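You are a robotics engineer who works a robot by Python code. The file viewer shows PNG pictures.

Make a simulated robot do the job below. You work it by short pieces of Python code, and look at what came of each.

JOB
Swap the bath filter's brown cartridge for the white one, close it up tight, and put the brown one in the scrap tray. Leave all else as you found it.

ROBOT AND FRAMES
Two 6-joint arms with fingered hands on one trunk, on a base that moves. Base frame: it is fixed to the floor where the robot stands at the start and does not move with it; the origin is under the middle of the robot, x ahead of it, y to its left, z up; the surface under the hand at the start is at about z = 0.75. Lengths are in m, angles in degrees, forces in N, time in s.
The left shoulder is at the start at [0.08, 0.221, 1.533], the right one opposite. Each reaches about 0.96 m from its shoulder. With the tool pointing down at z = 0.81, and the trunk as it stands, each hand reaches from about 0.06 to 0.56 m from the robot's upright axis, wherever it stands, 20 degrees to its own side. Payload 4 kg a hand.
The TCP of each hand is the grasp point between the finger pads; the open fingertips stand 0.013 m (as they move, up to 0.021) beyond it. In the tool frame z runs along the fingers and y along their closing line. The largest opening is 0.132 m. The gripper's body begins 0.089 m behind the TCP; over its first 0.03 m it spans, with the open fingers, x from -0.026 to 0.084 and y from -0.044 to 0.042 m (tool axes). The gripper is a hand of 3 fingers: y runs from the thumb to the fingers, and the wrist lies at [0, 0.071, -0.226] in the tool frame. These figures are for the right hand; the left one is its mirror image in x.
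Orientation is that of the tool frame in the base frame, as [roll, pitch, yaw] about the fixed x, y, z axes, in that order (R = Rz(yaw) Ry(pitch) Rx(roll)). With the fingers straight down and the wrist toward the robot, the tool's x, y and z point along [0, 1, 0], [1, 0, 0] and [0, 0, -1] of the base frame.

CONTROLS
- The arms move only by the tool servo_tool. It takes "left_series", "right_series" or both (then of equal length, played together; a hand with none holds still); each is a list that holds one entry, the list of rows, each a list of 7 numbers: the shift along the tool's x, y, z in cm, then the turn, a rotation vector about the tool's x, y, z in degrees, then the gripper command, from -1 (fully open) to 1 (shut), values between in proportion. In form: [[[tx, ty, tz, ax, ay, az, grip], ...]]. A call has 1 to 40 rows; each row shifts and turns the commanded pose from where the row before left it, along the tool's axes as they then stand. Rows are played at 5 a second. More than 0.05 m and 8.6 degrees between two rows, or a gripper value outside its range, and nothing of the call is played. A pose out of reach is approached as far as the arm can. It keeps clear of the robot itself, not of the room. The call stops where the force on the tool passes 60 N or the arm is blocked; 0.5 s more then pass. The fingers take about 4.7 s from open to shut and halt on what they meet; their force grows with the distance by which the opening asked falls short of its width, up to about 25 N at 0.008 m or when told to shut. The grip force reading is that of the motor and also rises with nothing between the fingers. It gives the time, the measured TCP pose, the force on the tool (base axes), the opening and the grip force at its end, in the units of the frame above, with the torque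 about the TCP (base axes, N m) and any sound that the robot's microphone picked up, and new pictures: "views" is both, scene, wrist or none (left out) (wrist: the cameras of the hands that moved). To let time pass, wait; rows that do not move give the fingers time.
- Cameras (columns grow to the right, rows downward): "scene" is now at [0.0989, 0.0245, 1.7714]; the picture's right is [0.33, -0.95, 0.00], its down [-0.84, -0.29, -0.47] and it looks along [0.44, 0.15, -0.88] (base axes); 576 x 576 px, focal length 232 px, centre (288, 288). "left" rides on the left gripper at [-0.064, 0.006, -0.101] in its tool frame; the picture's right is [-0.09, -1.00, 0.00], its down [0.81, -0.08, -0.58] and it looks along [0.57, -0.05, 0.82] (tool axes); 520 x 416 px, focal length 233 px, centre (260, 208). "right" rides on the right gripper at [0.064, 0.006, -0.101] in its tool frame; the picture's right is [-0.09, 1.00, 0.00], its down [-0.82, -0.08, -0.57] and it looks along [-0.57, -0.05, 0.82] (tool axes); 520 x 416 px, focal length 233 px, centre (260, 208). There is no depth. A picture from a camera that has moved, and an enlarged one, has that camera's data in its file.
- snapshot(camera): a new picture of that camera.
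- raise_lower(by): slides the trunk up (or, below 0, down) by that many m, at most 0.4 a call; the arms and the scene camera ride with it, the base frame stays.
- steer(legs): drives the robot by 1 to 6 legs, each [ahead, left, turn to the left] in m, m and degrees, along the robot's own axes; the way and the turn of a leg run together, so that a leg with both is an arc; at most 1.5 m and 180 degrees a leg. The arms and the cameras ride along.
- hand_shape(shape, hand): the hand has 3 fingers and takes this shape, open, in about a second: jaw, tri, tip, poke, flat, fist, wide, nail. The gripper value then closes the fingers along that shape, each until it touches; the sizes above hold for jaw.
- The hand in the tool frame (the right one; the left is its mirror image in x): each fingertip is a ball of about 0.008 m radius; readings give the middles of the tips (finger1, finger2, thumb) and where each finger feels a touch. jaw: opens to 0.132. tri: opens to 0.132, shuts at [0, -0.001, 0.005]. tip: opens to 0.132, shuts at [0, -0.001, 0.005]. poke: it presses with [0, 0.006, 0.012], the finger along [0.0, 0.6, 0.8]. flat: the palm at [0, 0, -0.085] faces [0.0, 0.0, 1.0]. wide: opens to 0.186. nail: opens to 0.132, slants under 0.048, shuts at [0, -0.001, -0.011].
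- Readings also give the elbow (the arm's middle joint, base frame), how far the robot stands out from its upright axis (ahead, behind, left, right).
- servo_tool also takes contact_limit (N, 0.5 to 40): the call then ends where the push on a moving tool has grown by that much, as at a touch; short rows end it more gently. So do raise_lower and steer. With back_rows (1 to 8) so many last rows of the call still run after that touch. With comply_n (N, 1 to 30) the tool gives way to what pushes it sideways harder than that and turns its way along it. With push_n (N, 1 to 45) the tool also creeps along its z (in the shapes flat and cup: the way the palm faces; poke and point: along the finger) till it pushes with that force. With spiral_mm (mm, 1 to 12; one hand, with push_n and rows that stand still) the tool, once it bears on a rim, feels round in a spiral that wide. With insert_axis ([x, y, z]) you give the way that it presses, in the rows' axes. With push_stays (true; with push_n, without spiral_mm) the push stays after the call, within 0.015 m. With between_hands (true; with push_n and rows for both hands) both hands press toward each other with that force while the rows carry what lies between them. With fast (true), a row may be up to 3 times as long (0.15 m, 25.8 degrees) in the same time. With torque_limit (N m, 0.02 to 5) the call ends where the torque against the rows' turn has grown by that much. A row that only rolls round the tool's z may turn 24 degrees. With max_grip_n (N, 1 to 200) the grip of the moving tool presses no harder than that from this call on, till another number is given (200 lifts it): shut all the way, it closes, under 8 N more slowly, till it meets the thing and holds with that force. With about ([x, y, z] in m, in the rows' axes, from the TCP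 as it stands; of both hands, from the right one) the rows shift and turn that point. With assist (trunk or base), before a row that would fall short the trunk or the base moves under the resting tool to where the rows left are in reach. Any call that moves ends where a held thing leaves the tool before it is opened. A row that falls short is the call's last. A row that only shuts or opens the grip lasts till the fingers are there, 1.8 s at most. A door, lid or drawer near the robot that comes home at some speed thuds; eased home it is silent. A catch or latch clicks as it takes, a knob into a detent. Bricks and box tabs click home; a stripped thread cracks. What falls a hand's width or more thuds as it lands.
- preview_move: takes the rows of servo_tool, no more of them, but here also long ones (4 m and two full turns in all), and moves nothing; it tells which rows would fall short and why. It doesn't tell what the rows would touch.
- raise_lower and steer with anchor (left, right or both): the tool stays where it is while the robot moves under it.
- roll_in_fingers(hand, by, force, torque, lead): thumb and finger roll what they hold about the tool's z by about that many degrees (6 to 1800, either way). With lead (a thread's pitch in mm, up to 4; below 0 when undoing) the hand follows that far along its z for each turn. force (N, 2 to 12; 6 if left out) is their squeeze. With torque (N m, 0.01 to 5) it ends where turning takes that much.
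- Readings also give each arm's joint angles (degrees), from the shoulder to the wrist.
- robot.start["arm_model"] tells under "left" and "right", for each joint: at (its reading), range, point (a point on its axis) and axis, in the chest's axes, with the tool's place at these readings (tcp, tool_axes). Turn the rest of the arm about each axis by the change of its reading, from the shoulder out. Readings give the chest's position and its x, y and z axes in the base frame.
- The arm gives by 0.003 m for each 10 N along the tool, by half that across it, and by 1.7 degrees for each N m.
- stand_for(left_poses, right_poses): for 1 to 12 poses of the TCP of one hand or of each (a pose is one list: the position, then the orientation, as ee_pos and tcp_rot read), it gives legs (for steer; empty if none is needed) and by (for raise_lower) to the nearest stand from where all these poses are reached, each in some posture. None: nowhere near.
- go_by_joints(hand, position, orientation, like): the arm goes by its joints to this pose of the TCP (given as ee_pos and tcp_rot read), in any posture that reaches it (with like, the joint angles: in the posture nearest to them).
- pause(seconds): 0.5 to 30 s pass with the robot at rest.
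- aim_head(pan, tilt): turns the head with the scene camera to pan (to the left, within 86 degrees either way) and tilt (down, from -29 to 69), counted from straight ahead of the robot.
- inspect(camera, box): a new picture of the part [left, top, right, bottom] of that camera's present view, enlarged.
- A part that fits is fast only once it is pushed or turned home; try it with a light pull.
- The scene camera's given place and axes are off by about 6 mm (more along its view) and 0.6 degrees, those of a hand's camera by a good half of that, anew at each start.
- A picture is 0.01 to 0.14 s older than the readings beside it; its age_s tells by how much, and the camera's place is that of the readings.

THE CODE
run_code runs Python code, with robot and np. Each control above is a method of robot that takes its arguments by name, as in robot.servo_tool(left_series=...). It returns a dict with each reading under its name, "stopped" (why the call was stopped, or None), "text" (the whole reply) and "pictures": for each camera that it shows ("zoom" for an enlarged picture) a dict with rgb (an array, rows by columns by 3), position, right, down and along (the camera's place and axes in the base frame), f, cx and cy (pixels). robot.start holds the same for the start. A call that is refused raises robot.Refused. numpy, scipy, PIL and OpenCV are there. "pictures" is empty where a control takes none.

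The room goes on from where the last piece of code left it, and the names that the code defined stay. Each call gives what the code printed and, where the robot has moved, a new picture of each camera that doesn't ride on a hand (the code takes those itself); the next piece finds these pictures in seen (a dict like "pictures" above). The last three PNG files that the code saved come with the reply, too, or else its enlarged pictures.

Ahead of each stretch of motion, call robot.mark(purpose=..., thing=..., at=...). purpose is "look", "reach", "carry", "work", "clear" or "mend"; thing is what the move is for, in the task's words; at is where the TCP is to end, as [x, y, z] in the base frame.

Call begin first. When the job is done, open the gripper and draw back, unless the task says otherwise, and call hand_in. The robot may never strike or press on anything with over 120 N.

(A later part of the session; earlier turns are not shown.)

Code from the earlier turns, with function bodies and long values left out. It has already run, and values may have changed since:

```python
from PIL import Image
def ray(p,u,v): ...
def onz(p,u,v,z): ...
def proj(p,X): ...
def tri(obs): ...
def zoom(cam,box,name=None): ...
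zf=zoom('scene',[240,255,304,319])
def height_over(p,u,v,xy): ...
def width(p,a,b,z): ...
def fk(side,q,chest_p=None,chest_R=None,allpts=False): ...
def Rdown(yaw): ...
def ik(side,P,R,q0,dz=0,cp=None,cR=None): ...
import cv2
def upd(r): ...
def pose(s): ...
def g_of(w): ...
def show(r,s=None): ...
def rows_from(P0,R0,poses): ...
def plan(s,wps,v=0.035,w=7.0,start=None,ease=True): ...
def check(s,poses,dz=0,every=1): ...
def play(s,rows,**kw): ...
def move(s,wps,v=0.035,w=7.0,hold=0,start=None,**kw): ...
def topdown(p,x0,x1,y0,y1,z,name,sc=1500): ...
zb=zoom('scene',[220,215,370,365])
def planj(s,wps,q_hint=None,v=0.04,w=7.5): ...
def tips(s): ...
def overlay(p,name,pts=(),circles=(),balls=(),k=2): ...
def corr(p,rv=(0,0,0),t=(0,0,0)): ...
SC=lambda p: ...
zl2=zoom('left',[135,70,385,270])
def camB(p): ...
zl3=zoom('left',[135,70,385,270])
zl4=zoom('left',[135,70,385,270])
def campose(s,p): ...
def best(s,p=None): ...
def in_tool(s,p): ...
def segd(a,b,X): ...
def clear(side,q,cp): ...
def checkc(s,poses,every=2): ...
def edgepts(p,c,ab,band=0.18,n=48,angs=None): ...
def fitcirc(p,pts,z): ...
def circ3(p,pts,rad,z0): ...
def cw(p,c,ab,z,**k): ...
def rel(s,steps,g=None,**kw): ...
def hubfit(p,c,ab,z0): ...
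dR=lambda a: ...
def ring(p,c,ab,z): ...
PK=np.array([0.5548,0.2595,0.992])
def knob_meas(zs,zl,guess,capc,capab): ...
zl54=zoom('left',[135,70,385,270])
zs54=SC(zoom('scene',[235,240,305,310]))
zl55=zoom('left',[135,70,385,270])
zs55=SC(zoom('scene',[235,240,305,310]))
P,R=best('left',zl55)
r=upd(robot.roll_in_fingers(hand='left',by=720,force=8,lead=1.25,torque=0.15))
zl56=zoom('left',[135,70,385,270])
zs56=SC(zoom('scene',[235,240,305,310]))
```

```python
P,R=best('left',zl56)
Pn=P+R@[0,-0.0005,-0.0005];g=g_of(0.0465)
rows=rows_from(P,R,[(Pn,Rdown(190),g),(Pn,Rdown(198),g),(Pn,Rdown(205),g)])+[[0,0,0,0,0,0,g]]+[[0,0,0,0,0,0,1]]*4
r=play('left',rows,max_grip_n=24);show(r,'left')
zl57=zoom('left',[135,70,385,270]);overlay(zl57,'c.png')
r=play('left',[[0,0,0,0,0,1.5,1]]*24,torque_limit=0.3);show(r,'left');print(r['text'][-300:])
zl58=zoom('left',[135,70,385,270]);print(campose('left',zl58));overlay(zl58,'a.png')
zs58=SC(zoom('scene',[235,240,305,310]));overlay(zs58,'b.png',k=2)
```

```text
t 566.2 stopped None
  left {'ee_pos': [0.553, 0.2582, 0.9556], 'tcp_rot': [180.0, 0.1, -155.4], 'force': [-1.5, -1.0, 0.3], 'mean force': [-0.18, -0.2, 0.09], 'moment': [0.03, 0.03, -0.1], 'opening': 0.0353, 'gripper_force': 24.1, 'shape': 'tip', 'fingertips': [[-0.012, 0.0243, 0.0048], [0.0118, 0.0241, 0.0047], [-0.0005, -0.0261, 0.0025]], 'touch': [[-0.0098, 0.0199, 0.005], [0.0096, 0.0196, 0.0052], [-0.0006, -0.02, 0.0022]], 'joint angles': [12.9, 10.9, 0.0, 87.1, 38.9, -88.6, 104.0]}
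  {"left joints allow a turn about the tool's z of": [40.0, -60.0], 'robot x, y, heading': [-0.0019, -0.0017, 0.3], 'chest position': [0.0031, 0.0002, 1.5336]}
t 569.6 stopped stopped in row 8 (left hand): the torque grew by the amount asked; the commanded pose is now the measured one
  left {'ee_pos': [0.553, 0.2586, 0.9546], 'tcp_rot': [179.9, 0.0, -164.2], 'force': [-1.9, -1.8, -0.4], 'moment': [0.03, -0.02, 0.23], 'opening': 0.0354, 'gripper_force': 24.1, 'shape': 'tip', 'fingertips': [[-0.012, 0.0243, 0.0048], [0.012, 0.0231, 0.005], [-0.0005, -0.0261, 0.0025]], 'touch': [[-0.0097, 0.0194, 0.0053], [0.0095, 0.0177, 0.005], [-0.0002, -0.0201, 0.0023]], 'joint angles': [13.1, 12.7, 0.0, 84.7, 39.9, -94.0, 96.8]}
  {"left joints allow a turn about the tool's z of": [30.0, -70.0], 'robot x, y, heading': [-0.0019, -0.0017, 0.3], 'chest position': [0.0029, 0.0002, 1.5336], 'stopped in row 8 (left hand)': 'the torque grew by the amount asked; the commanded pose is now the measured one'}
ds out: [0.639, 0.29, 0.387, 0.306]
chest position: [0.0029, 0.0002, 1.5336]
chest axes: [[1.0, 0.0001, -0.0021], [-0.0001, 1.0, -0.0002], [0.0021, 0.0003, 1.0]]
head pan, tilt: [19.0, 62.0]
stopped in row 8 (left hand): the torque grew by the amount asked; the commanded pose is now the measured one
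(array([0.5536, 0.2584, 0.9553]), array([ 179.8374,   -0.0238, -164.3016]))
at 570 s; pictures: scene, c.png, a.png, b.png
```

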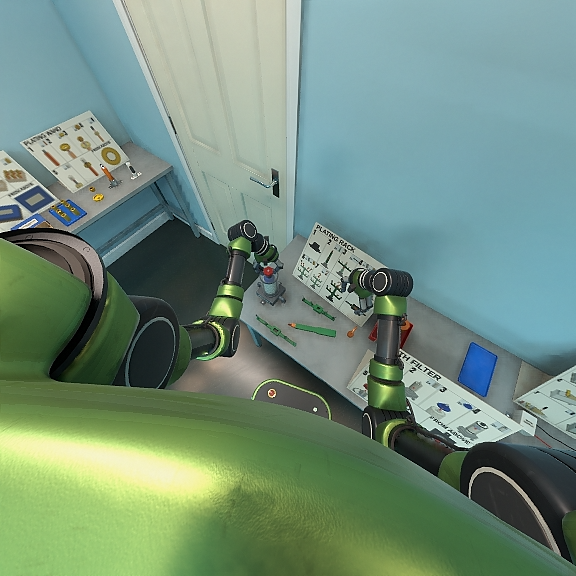

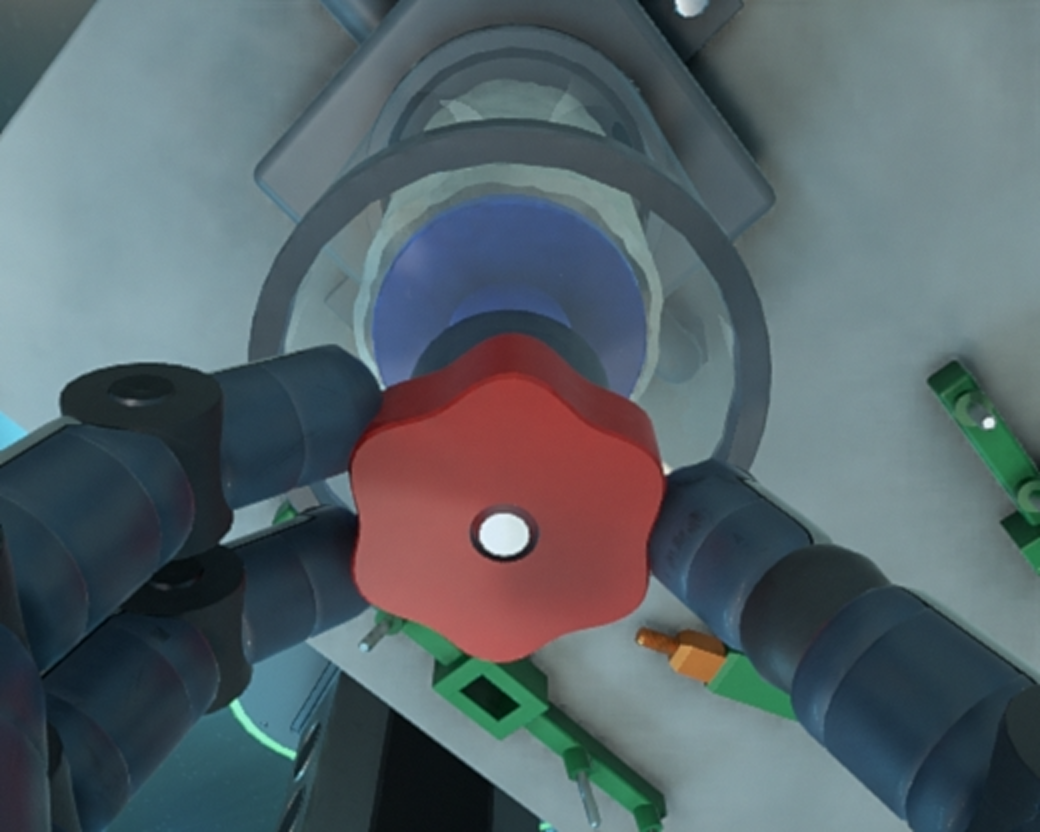

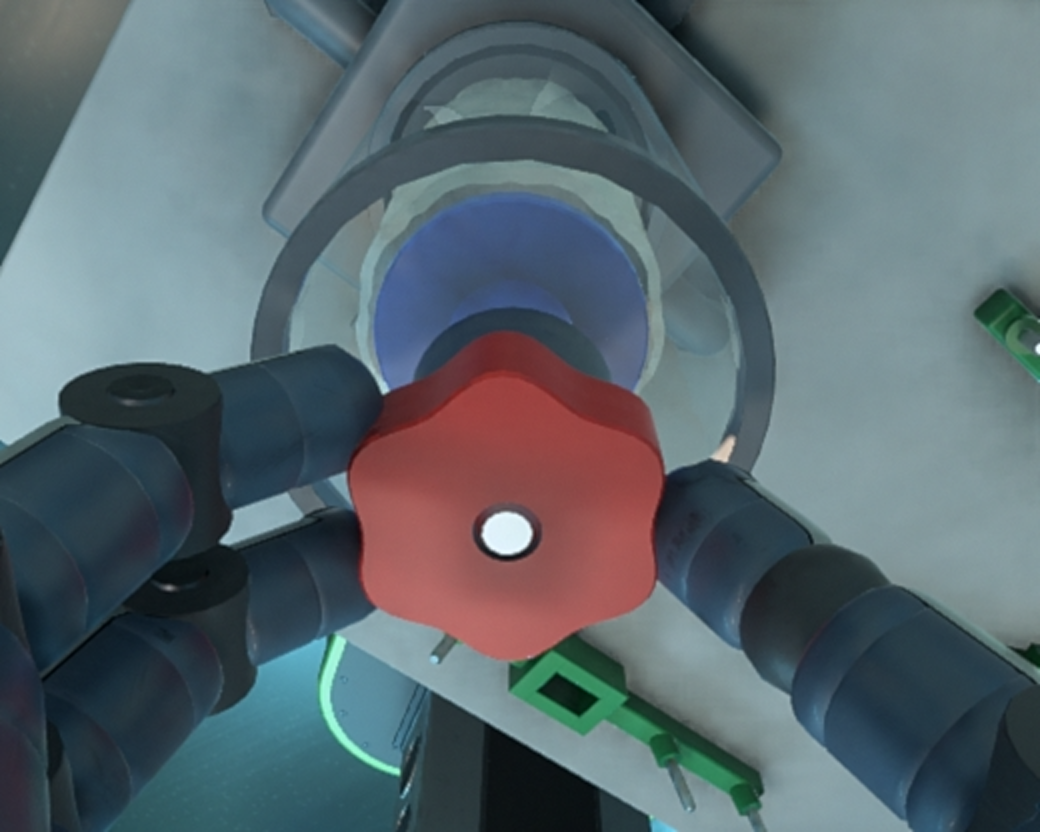

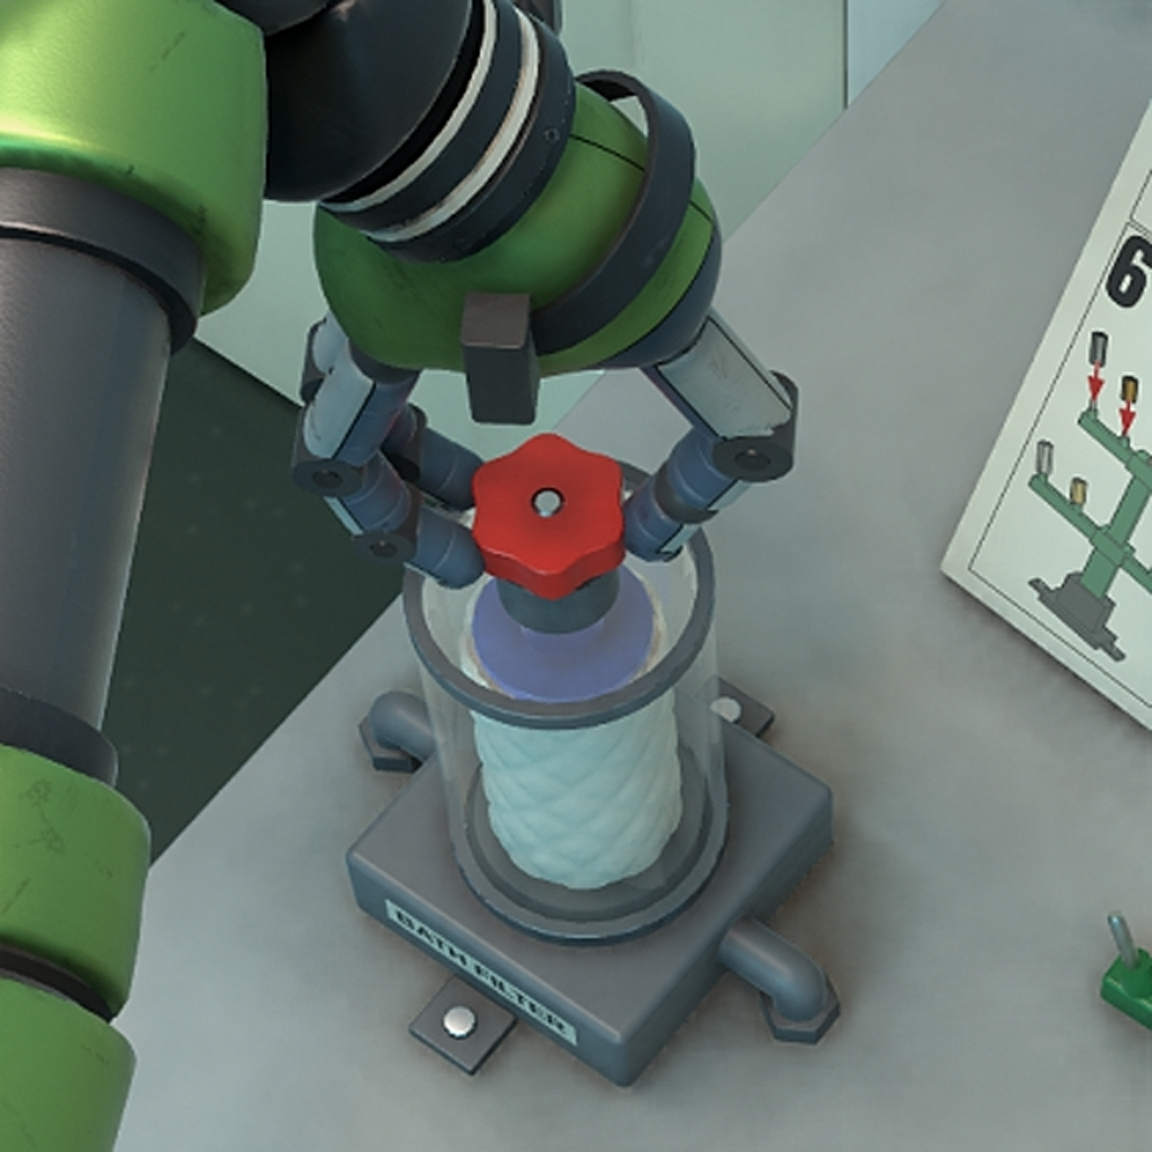

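```python
def knobdepth(p,c):
    it=in_tool('left',p)
    pr=edgepts(p,(c[0]/2,c[1]/2),(25/2,22/2),band=0.16,n=72);ph=edgepts(p,(c[0]/2,c[1]/2),(34/2,28.5/2),band=0.11,n=72)
    a=fitcirc(it,pr,-0.002);b=fitcirc(it,ph,-0.002)
    return round((a[0][0]-b[0][0])*1000/0.646,3),round(a[1]*1000,2),round(b[1]*1000,2),round(a[2],3),round(b[2],3)
for nm,p,c in (('start',zl2,(489,548)),('start grip',zl3,(502,536)),('-30',zl4,(506,536)),('now0.15',zl56,(512,539)),('now grip',zl57,(504,533)),('now .23',zl58,(507,532))): print(nm,knobdepth(p,c))
ims=[]
for p,c in ((zl3,(502,536)),(zl58,(507,532))):
    u,v=int(c[0]/2),int(c[1]/2);ims.append(cv2.resize(p['rgb'][v-25:v+25,u-25:u+25],None,fx=10,fy=10,interpolation=cv2.INTER_CUBIC))
Image.fromarray(np.hstack(ims)).save('a.png')
```

```text
start (np.float64(0.107), np.float64(3.09), np.float64(4.25), np.float64(0.016), np.float64(0.015))
start grip (np.float64(0.123), np.float64(2.97), np.float64(4.08), np.float64(0.012), np.float64(0.017))
-30 (np.float64(0.055), np.float64(2.95), np.float64(4.1), np.float64(0.017), np.float64(0.021))
now0.15 (np.float64(0.179), np.float64(3.07), np.float64(4.22), np.float64(0.022), np.float64(0.021))
now grip (np.float64(0.308), np.float64(3.05), np.float64(4.2), np.float64(0.019), np.float64(0.015))
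now .23 (np.float64(0.295), np.float64(3.06), np.float64(4.21), np.float64(0.017), np.float64(0.015))
at 570 s; pictures: a.png
```

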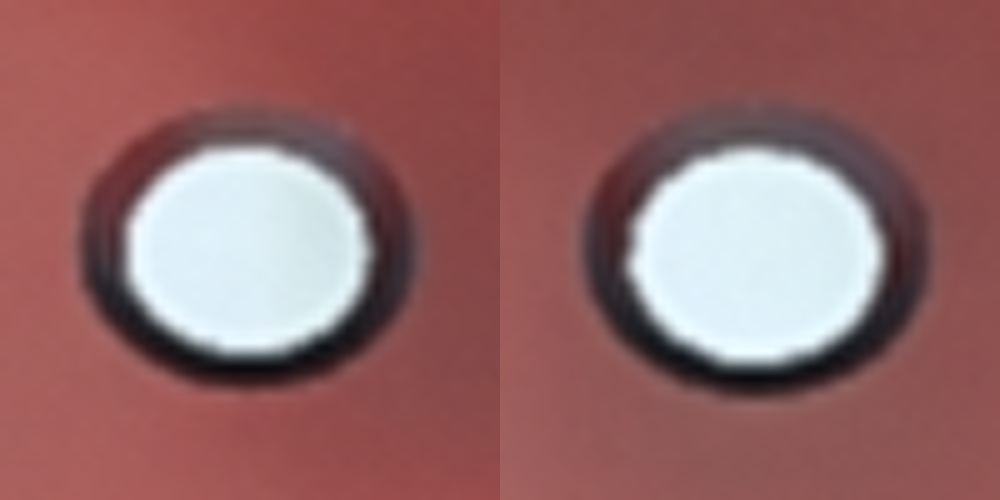

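```python
r=play('left',[[0,0,0,0,0,1.0,1]]*18,torque_limit=0.15);show(r,'left');print(r['text'][-300:])
zl59=zoom('left',[135,70,385,270]);print(campose('left',zl59));overlay(zl59,'a.png')
zs59=SC(zoom('scene',[235,240,305,310]));overlay(zs59,'b.png',k=2)
```

```text
t 574.5 stopped stopped in row 11 (left hand): the torque grew by the amount asked; the commanded pose is now the measured one
  left {'ee_pos': [0.551, 0.2589, 0.9558], 'tcp_rot': [179.7, -0.3, -173.8], 'force': [-2.7, -1.0, -0.3], 'moment': [0.04, 0.01, 0.25], 'opening': 0.0345, 'gripper_force': 24.0, 'shape': 'tip', 'fingertips': [[-0.012, 0.0243, 0.0048], [0.012, 0.0231, 0.005], [-0.0005, -0.0261, 0.0025]], 'touch': [[-0.0092, 0.0213, 0.0057], [0.0086, 0.0178, 0.0058], [0.0001, -0.0187, 0.003]], 'joint angles': [13.0, 14.6, 0.0, 82.2, 40.1, -99.7, 89.2]}
  {"left joints allow a turn about the tool's z of": [30.0, -80.0], 'robot x, y, heading': [-0.0019, -0.0017, 0.3], 'chest position': [0.0028, 0.0003, 1.5336], 'stopped in row 11 (left hand)': 'the torque grew by the amount asked; the commanded pose is now the measured one'}
.3]
stands out: [0.641, 0.29, 0.387, 0.306]
chest position: [0.0028, 0.0003, 1.5336]
chest axes: [[1.0, 0.0, -0.002], [0.0, 1.0, -0.0003], [0.002, 0.0003, 1.0]]
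head pan, tilt: [19.0, 62.0]
stopped in row 11 (left hand): the torque grew by the amount asked; the commanded pose is now the measured one
(array([0.5531, 0.2585, 0.956 ]), array([ 179.77  ,   -0.3187, -173.8845]))
at 575 s; pictures: scene, a.png, b.png
```

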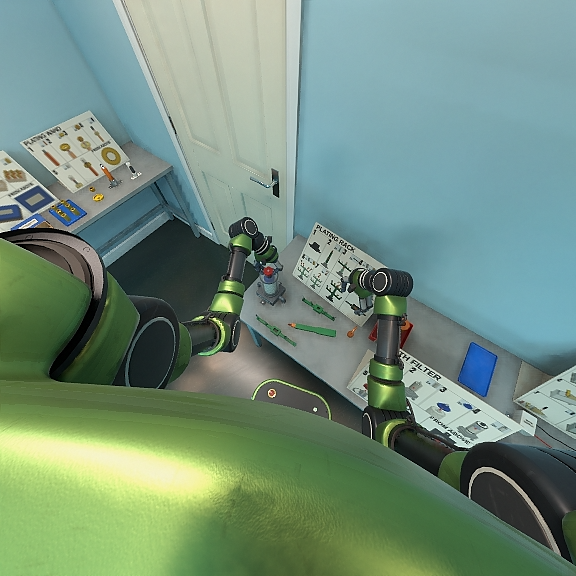

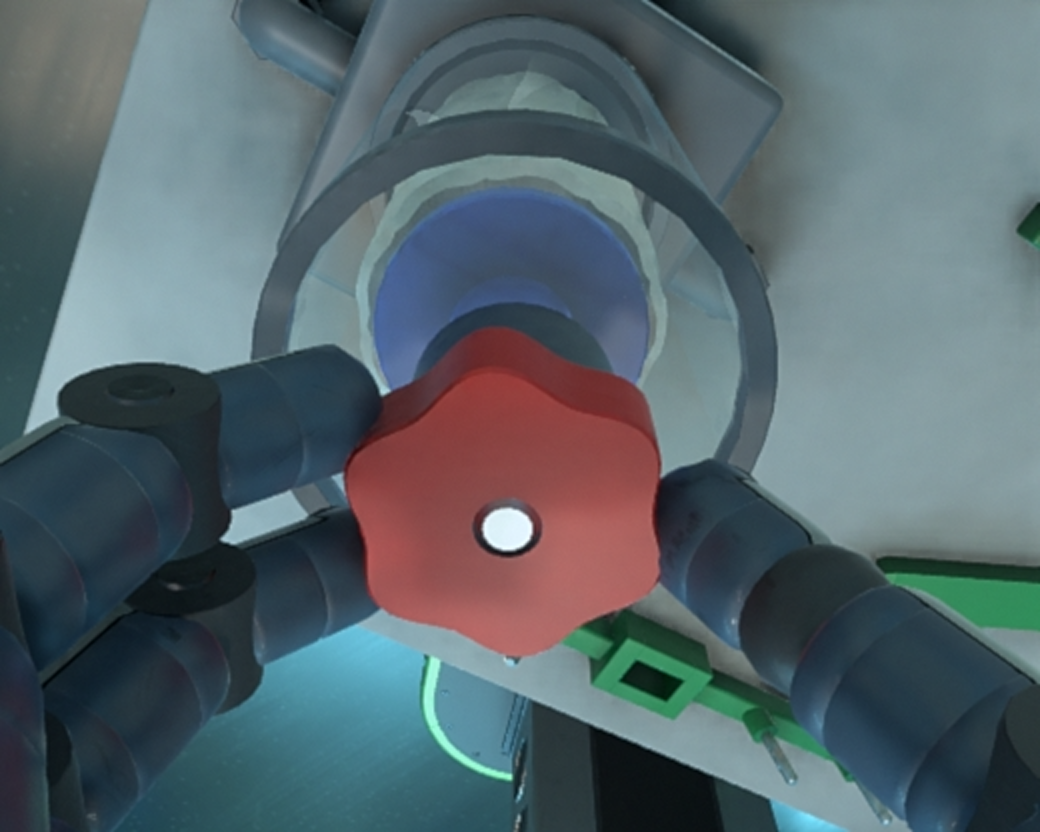

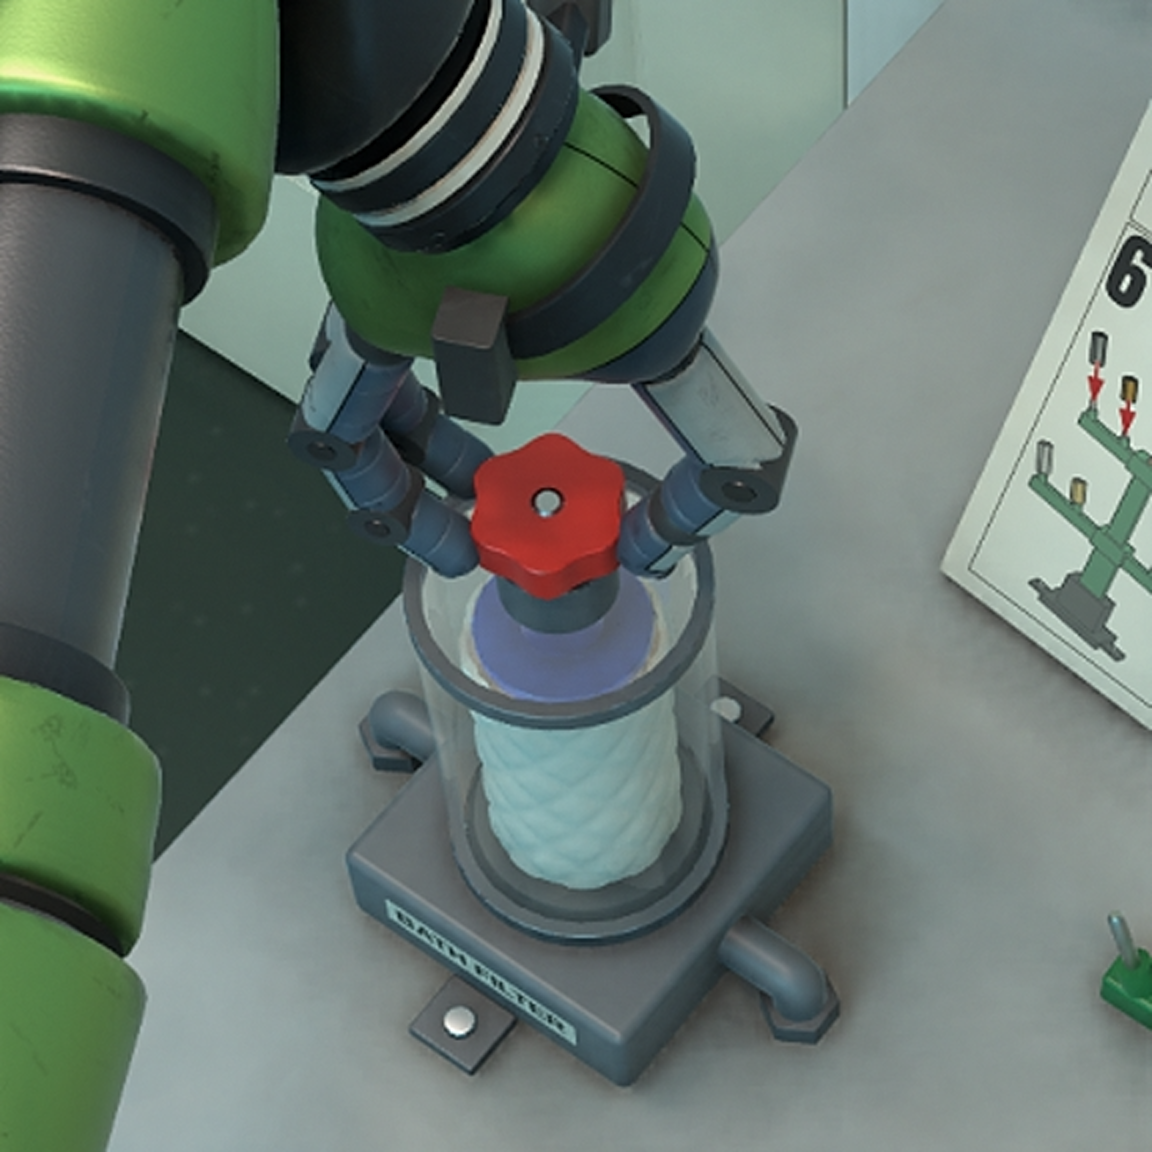

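```python
END=np.array([0.52,0.42,1.06])
robot.mark(purpose='clear',thing="bath filter's red knob",at=list(END))
g=g_of(0.058)
r=play('left',[[0,0,0,0,0,0,g]]);show(r,'left')
P,R=best('left')
rows,poses=plan('left',[(P+[0,0,0.04],Rdown(190),g_of(0.07)),(END,Rdown(215),g_of(0.11))],v=0.022,w=5,start=(P,R))
pv=robot.preview_move(left_series=[rows])['text'];print(pv);assert pv.startswith('every')
r=play('left',rows);show(r)
za=SC(zoom('scene',[240,255,304,319]))
Image.fromarray(np.hstack([zf['rgb'],za['rgb']])).save('a.png')
zb2=zoom('scene',[220,215,370,365])
Image.fromarray(np.hstack([zb['rgb'],zb2['rgb']])).save('b.png')
zc2=zoom('scene',[340,270,520,450]);Rw=robot.snapshot(camera='left')['pictures']['left']
Image.fromarray(np.hstack([zc2['rgb'],cv2.resize(Rw['rgb'],(720,576))])).save('c.png')
```

```text
t 575.7 stopped None
  left {'ee_pos': [0.5513, 0.259, 0.9561], 'tcp_rot': [179.8, -0.2, -174.2], 'force': [-0.6, 0.3, -0.3], 'mean force': [-0.85, -0.37, -0.14], 'moment': [-0.02, -0.03, 0.01], 'opening': 0.0575, 'gripper_force': 0.0, 'shape': 'tip', 'fingertips': [[-0.0117, 0.0365, 0.0056], [0.0124, 0.0369, 0.0045], [-0.0001, -0.0385, 0.004]], 'joint angles': [13.0, 14.6, 0.0, 82.2, 40.1, -99.9, 88.9]}
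  {"left joints allow a turn about the tool's z of": [30.0, -80.0], 'robot x, y, heading': [-0.0019, -0.0017, 0.3], 'chest position': [0.003, 0.0005, 1.5336]}
every row is in reach
left fingertips at the last pose, as now bent (base frame): [[0.508, 0.457, 1.055], [0.488, 0.443, 1.055], [0.541, 0.389, 1.056]]
t 578.8 stopped None
  left {'ee_pos': [0.5176, 0.4217, 1.0609], 'tcp_rot': [-179.8, -0.3, -144.8], 'force': [-0.2, 0.5, 0.9], 'moment': [-0.01, 0.01, -0.02], 'opening': 0.1107, 'gripper_force': 0.1, 'shape': 'tip', 'fingertips': [[-0.0122, 0.0637, 0.0047], [0.0119, 0.0629, 0.0057], [0.0001, -0.0634, 0.005]], 'joint angles': [33.2, 16.6, 0.0, 96.9, 42.3, -106.5, 107.3]}
  right {'ee_pos': [0.4901, -0.0815, 1.0397], 'tcp_rot': [180.0, 0.6, -41.6], 'force': [-0.6, -0.6, -0.6], 'moment': [0.03, -0.01, 0.01], 'opening': 0.074, 'gripper_force': 0.0, 'shape': 'jaw', 'fingertips': [[0.0117, 0.0466, 0.0049], [-0.0117, 0.0449, 0.0042], [0.0001, -0.0468, 0.004]], 'joint angles': [-13.1, 1.1, 0.0, 113.4, 22.4, -80.9, 148.1]}
  {"left joints allow a turn about the tool's z of": [10.0, -70.0], 'robot x, y, heading': [-0.0019, -0.0017, 0.3], 'chest position': [0.0037, 0.0013, 1.5335]}
at 579 s; pictures: scene, a.png, b.png, c.png
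```

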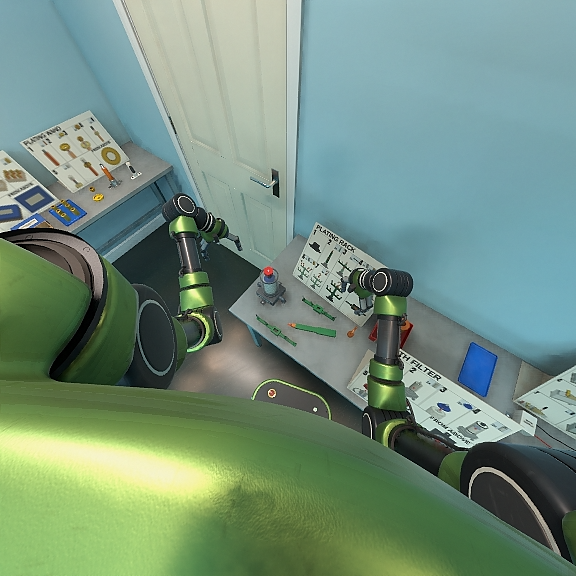

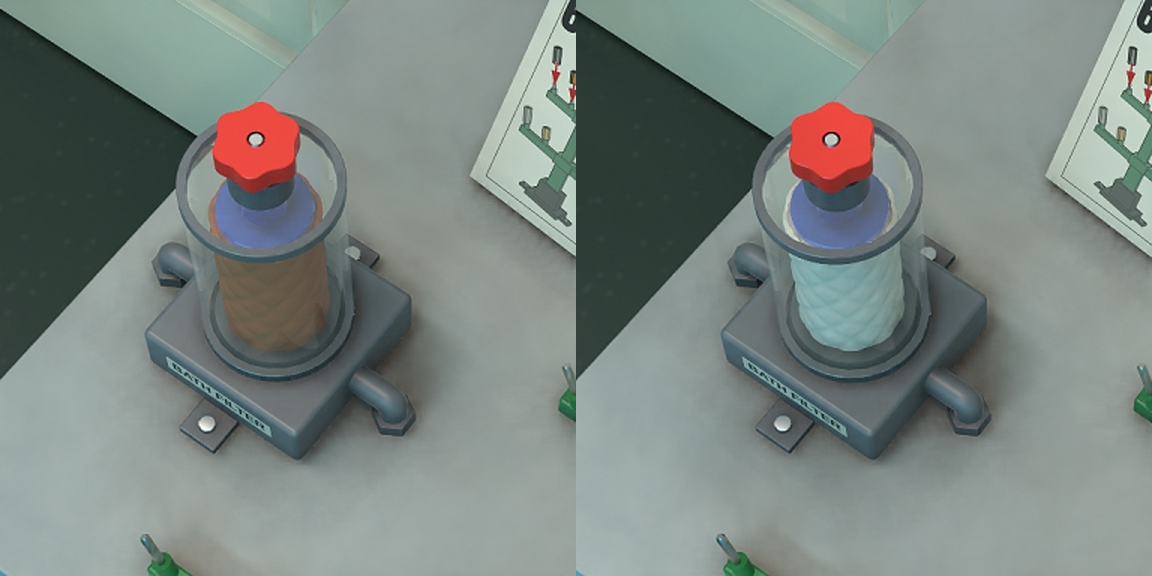

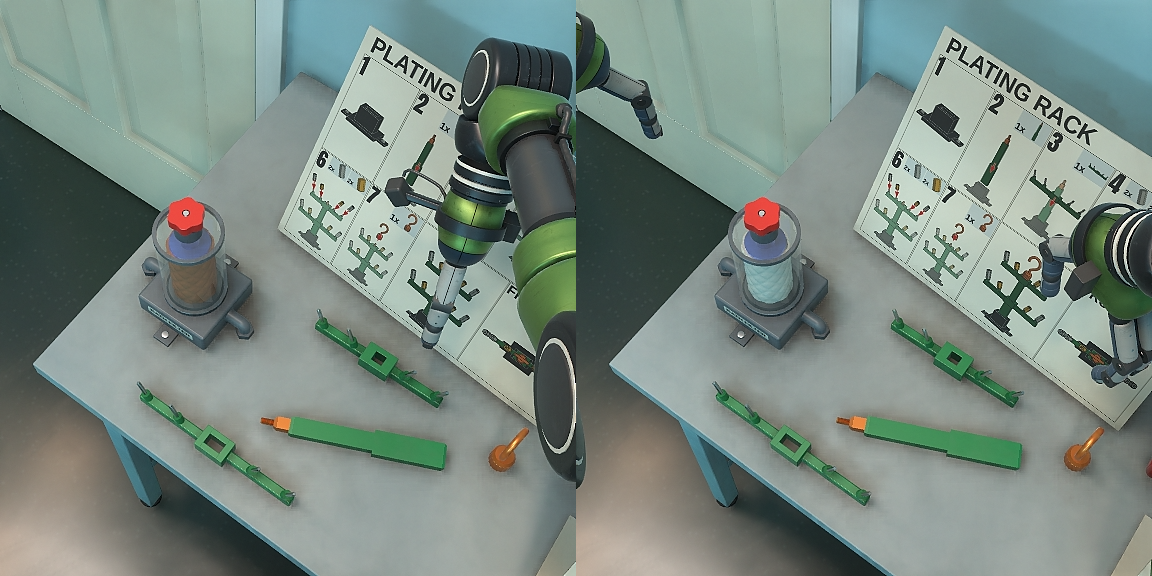

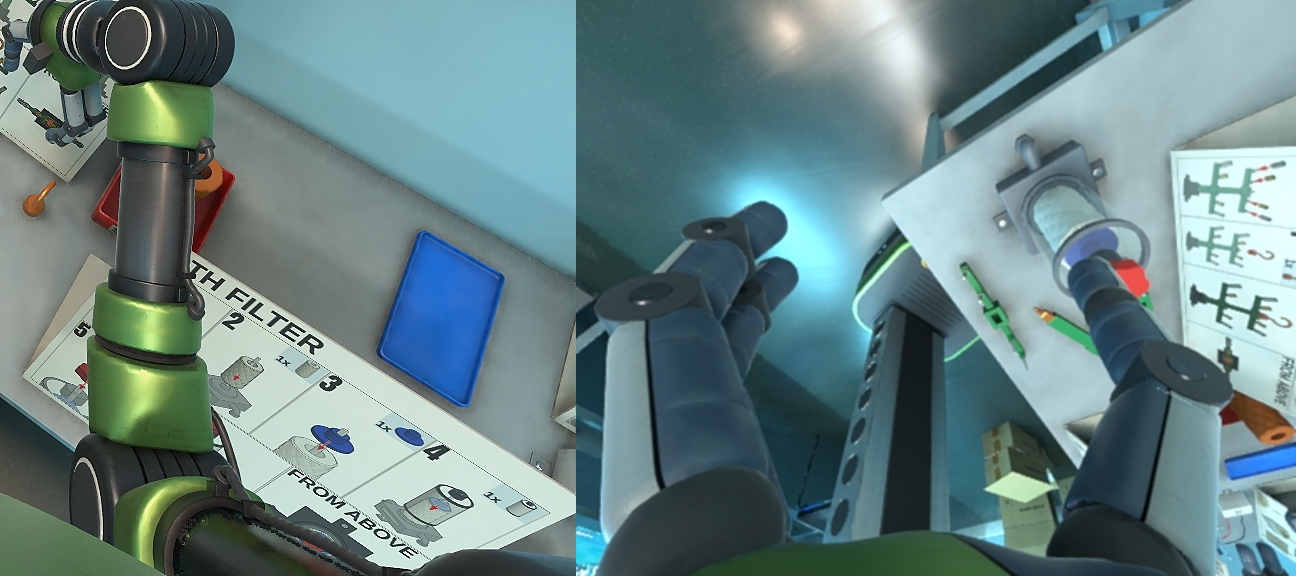

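Request:
hand_in()

```text
Handed in.
```

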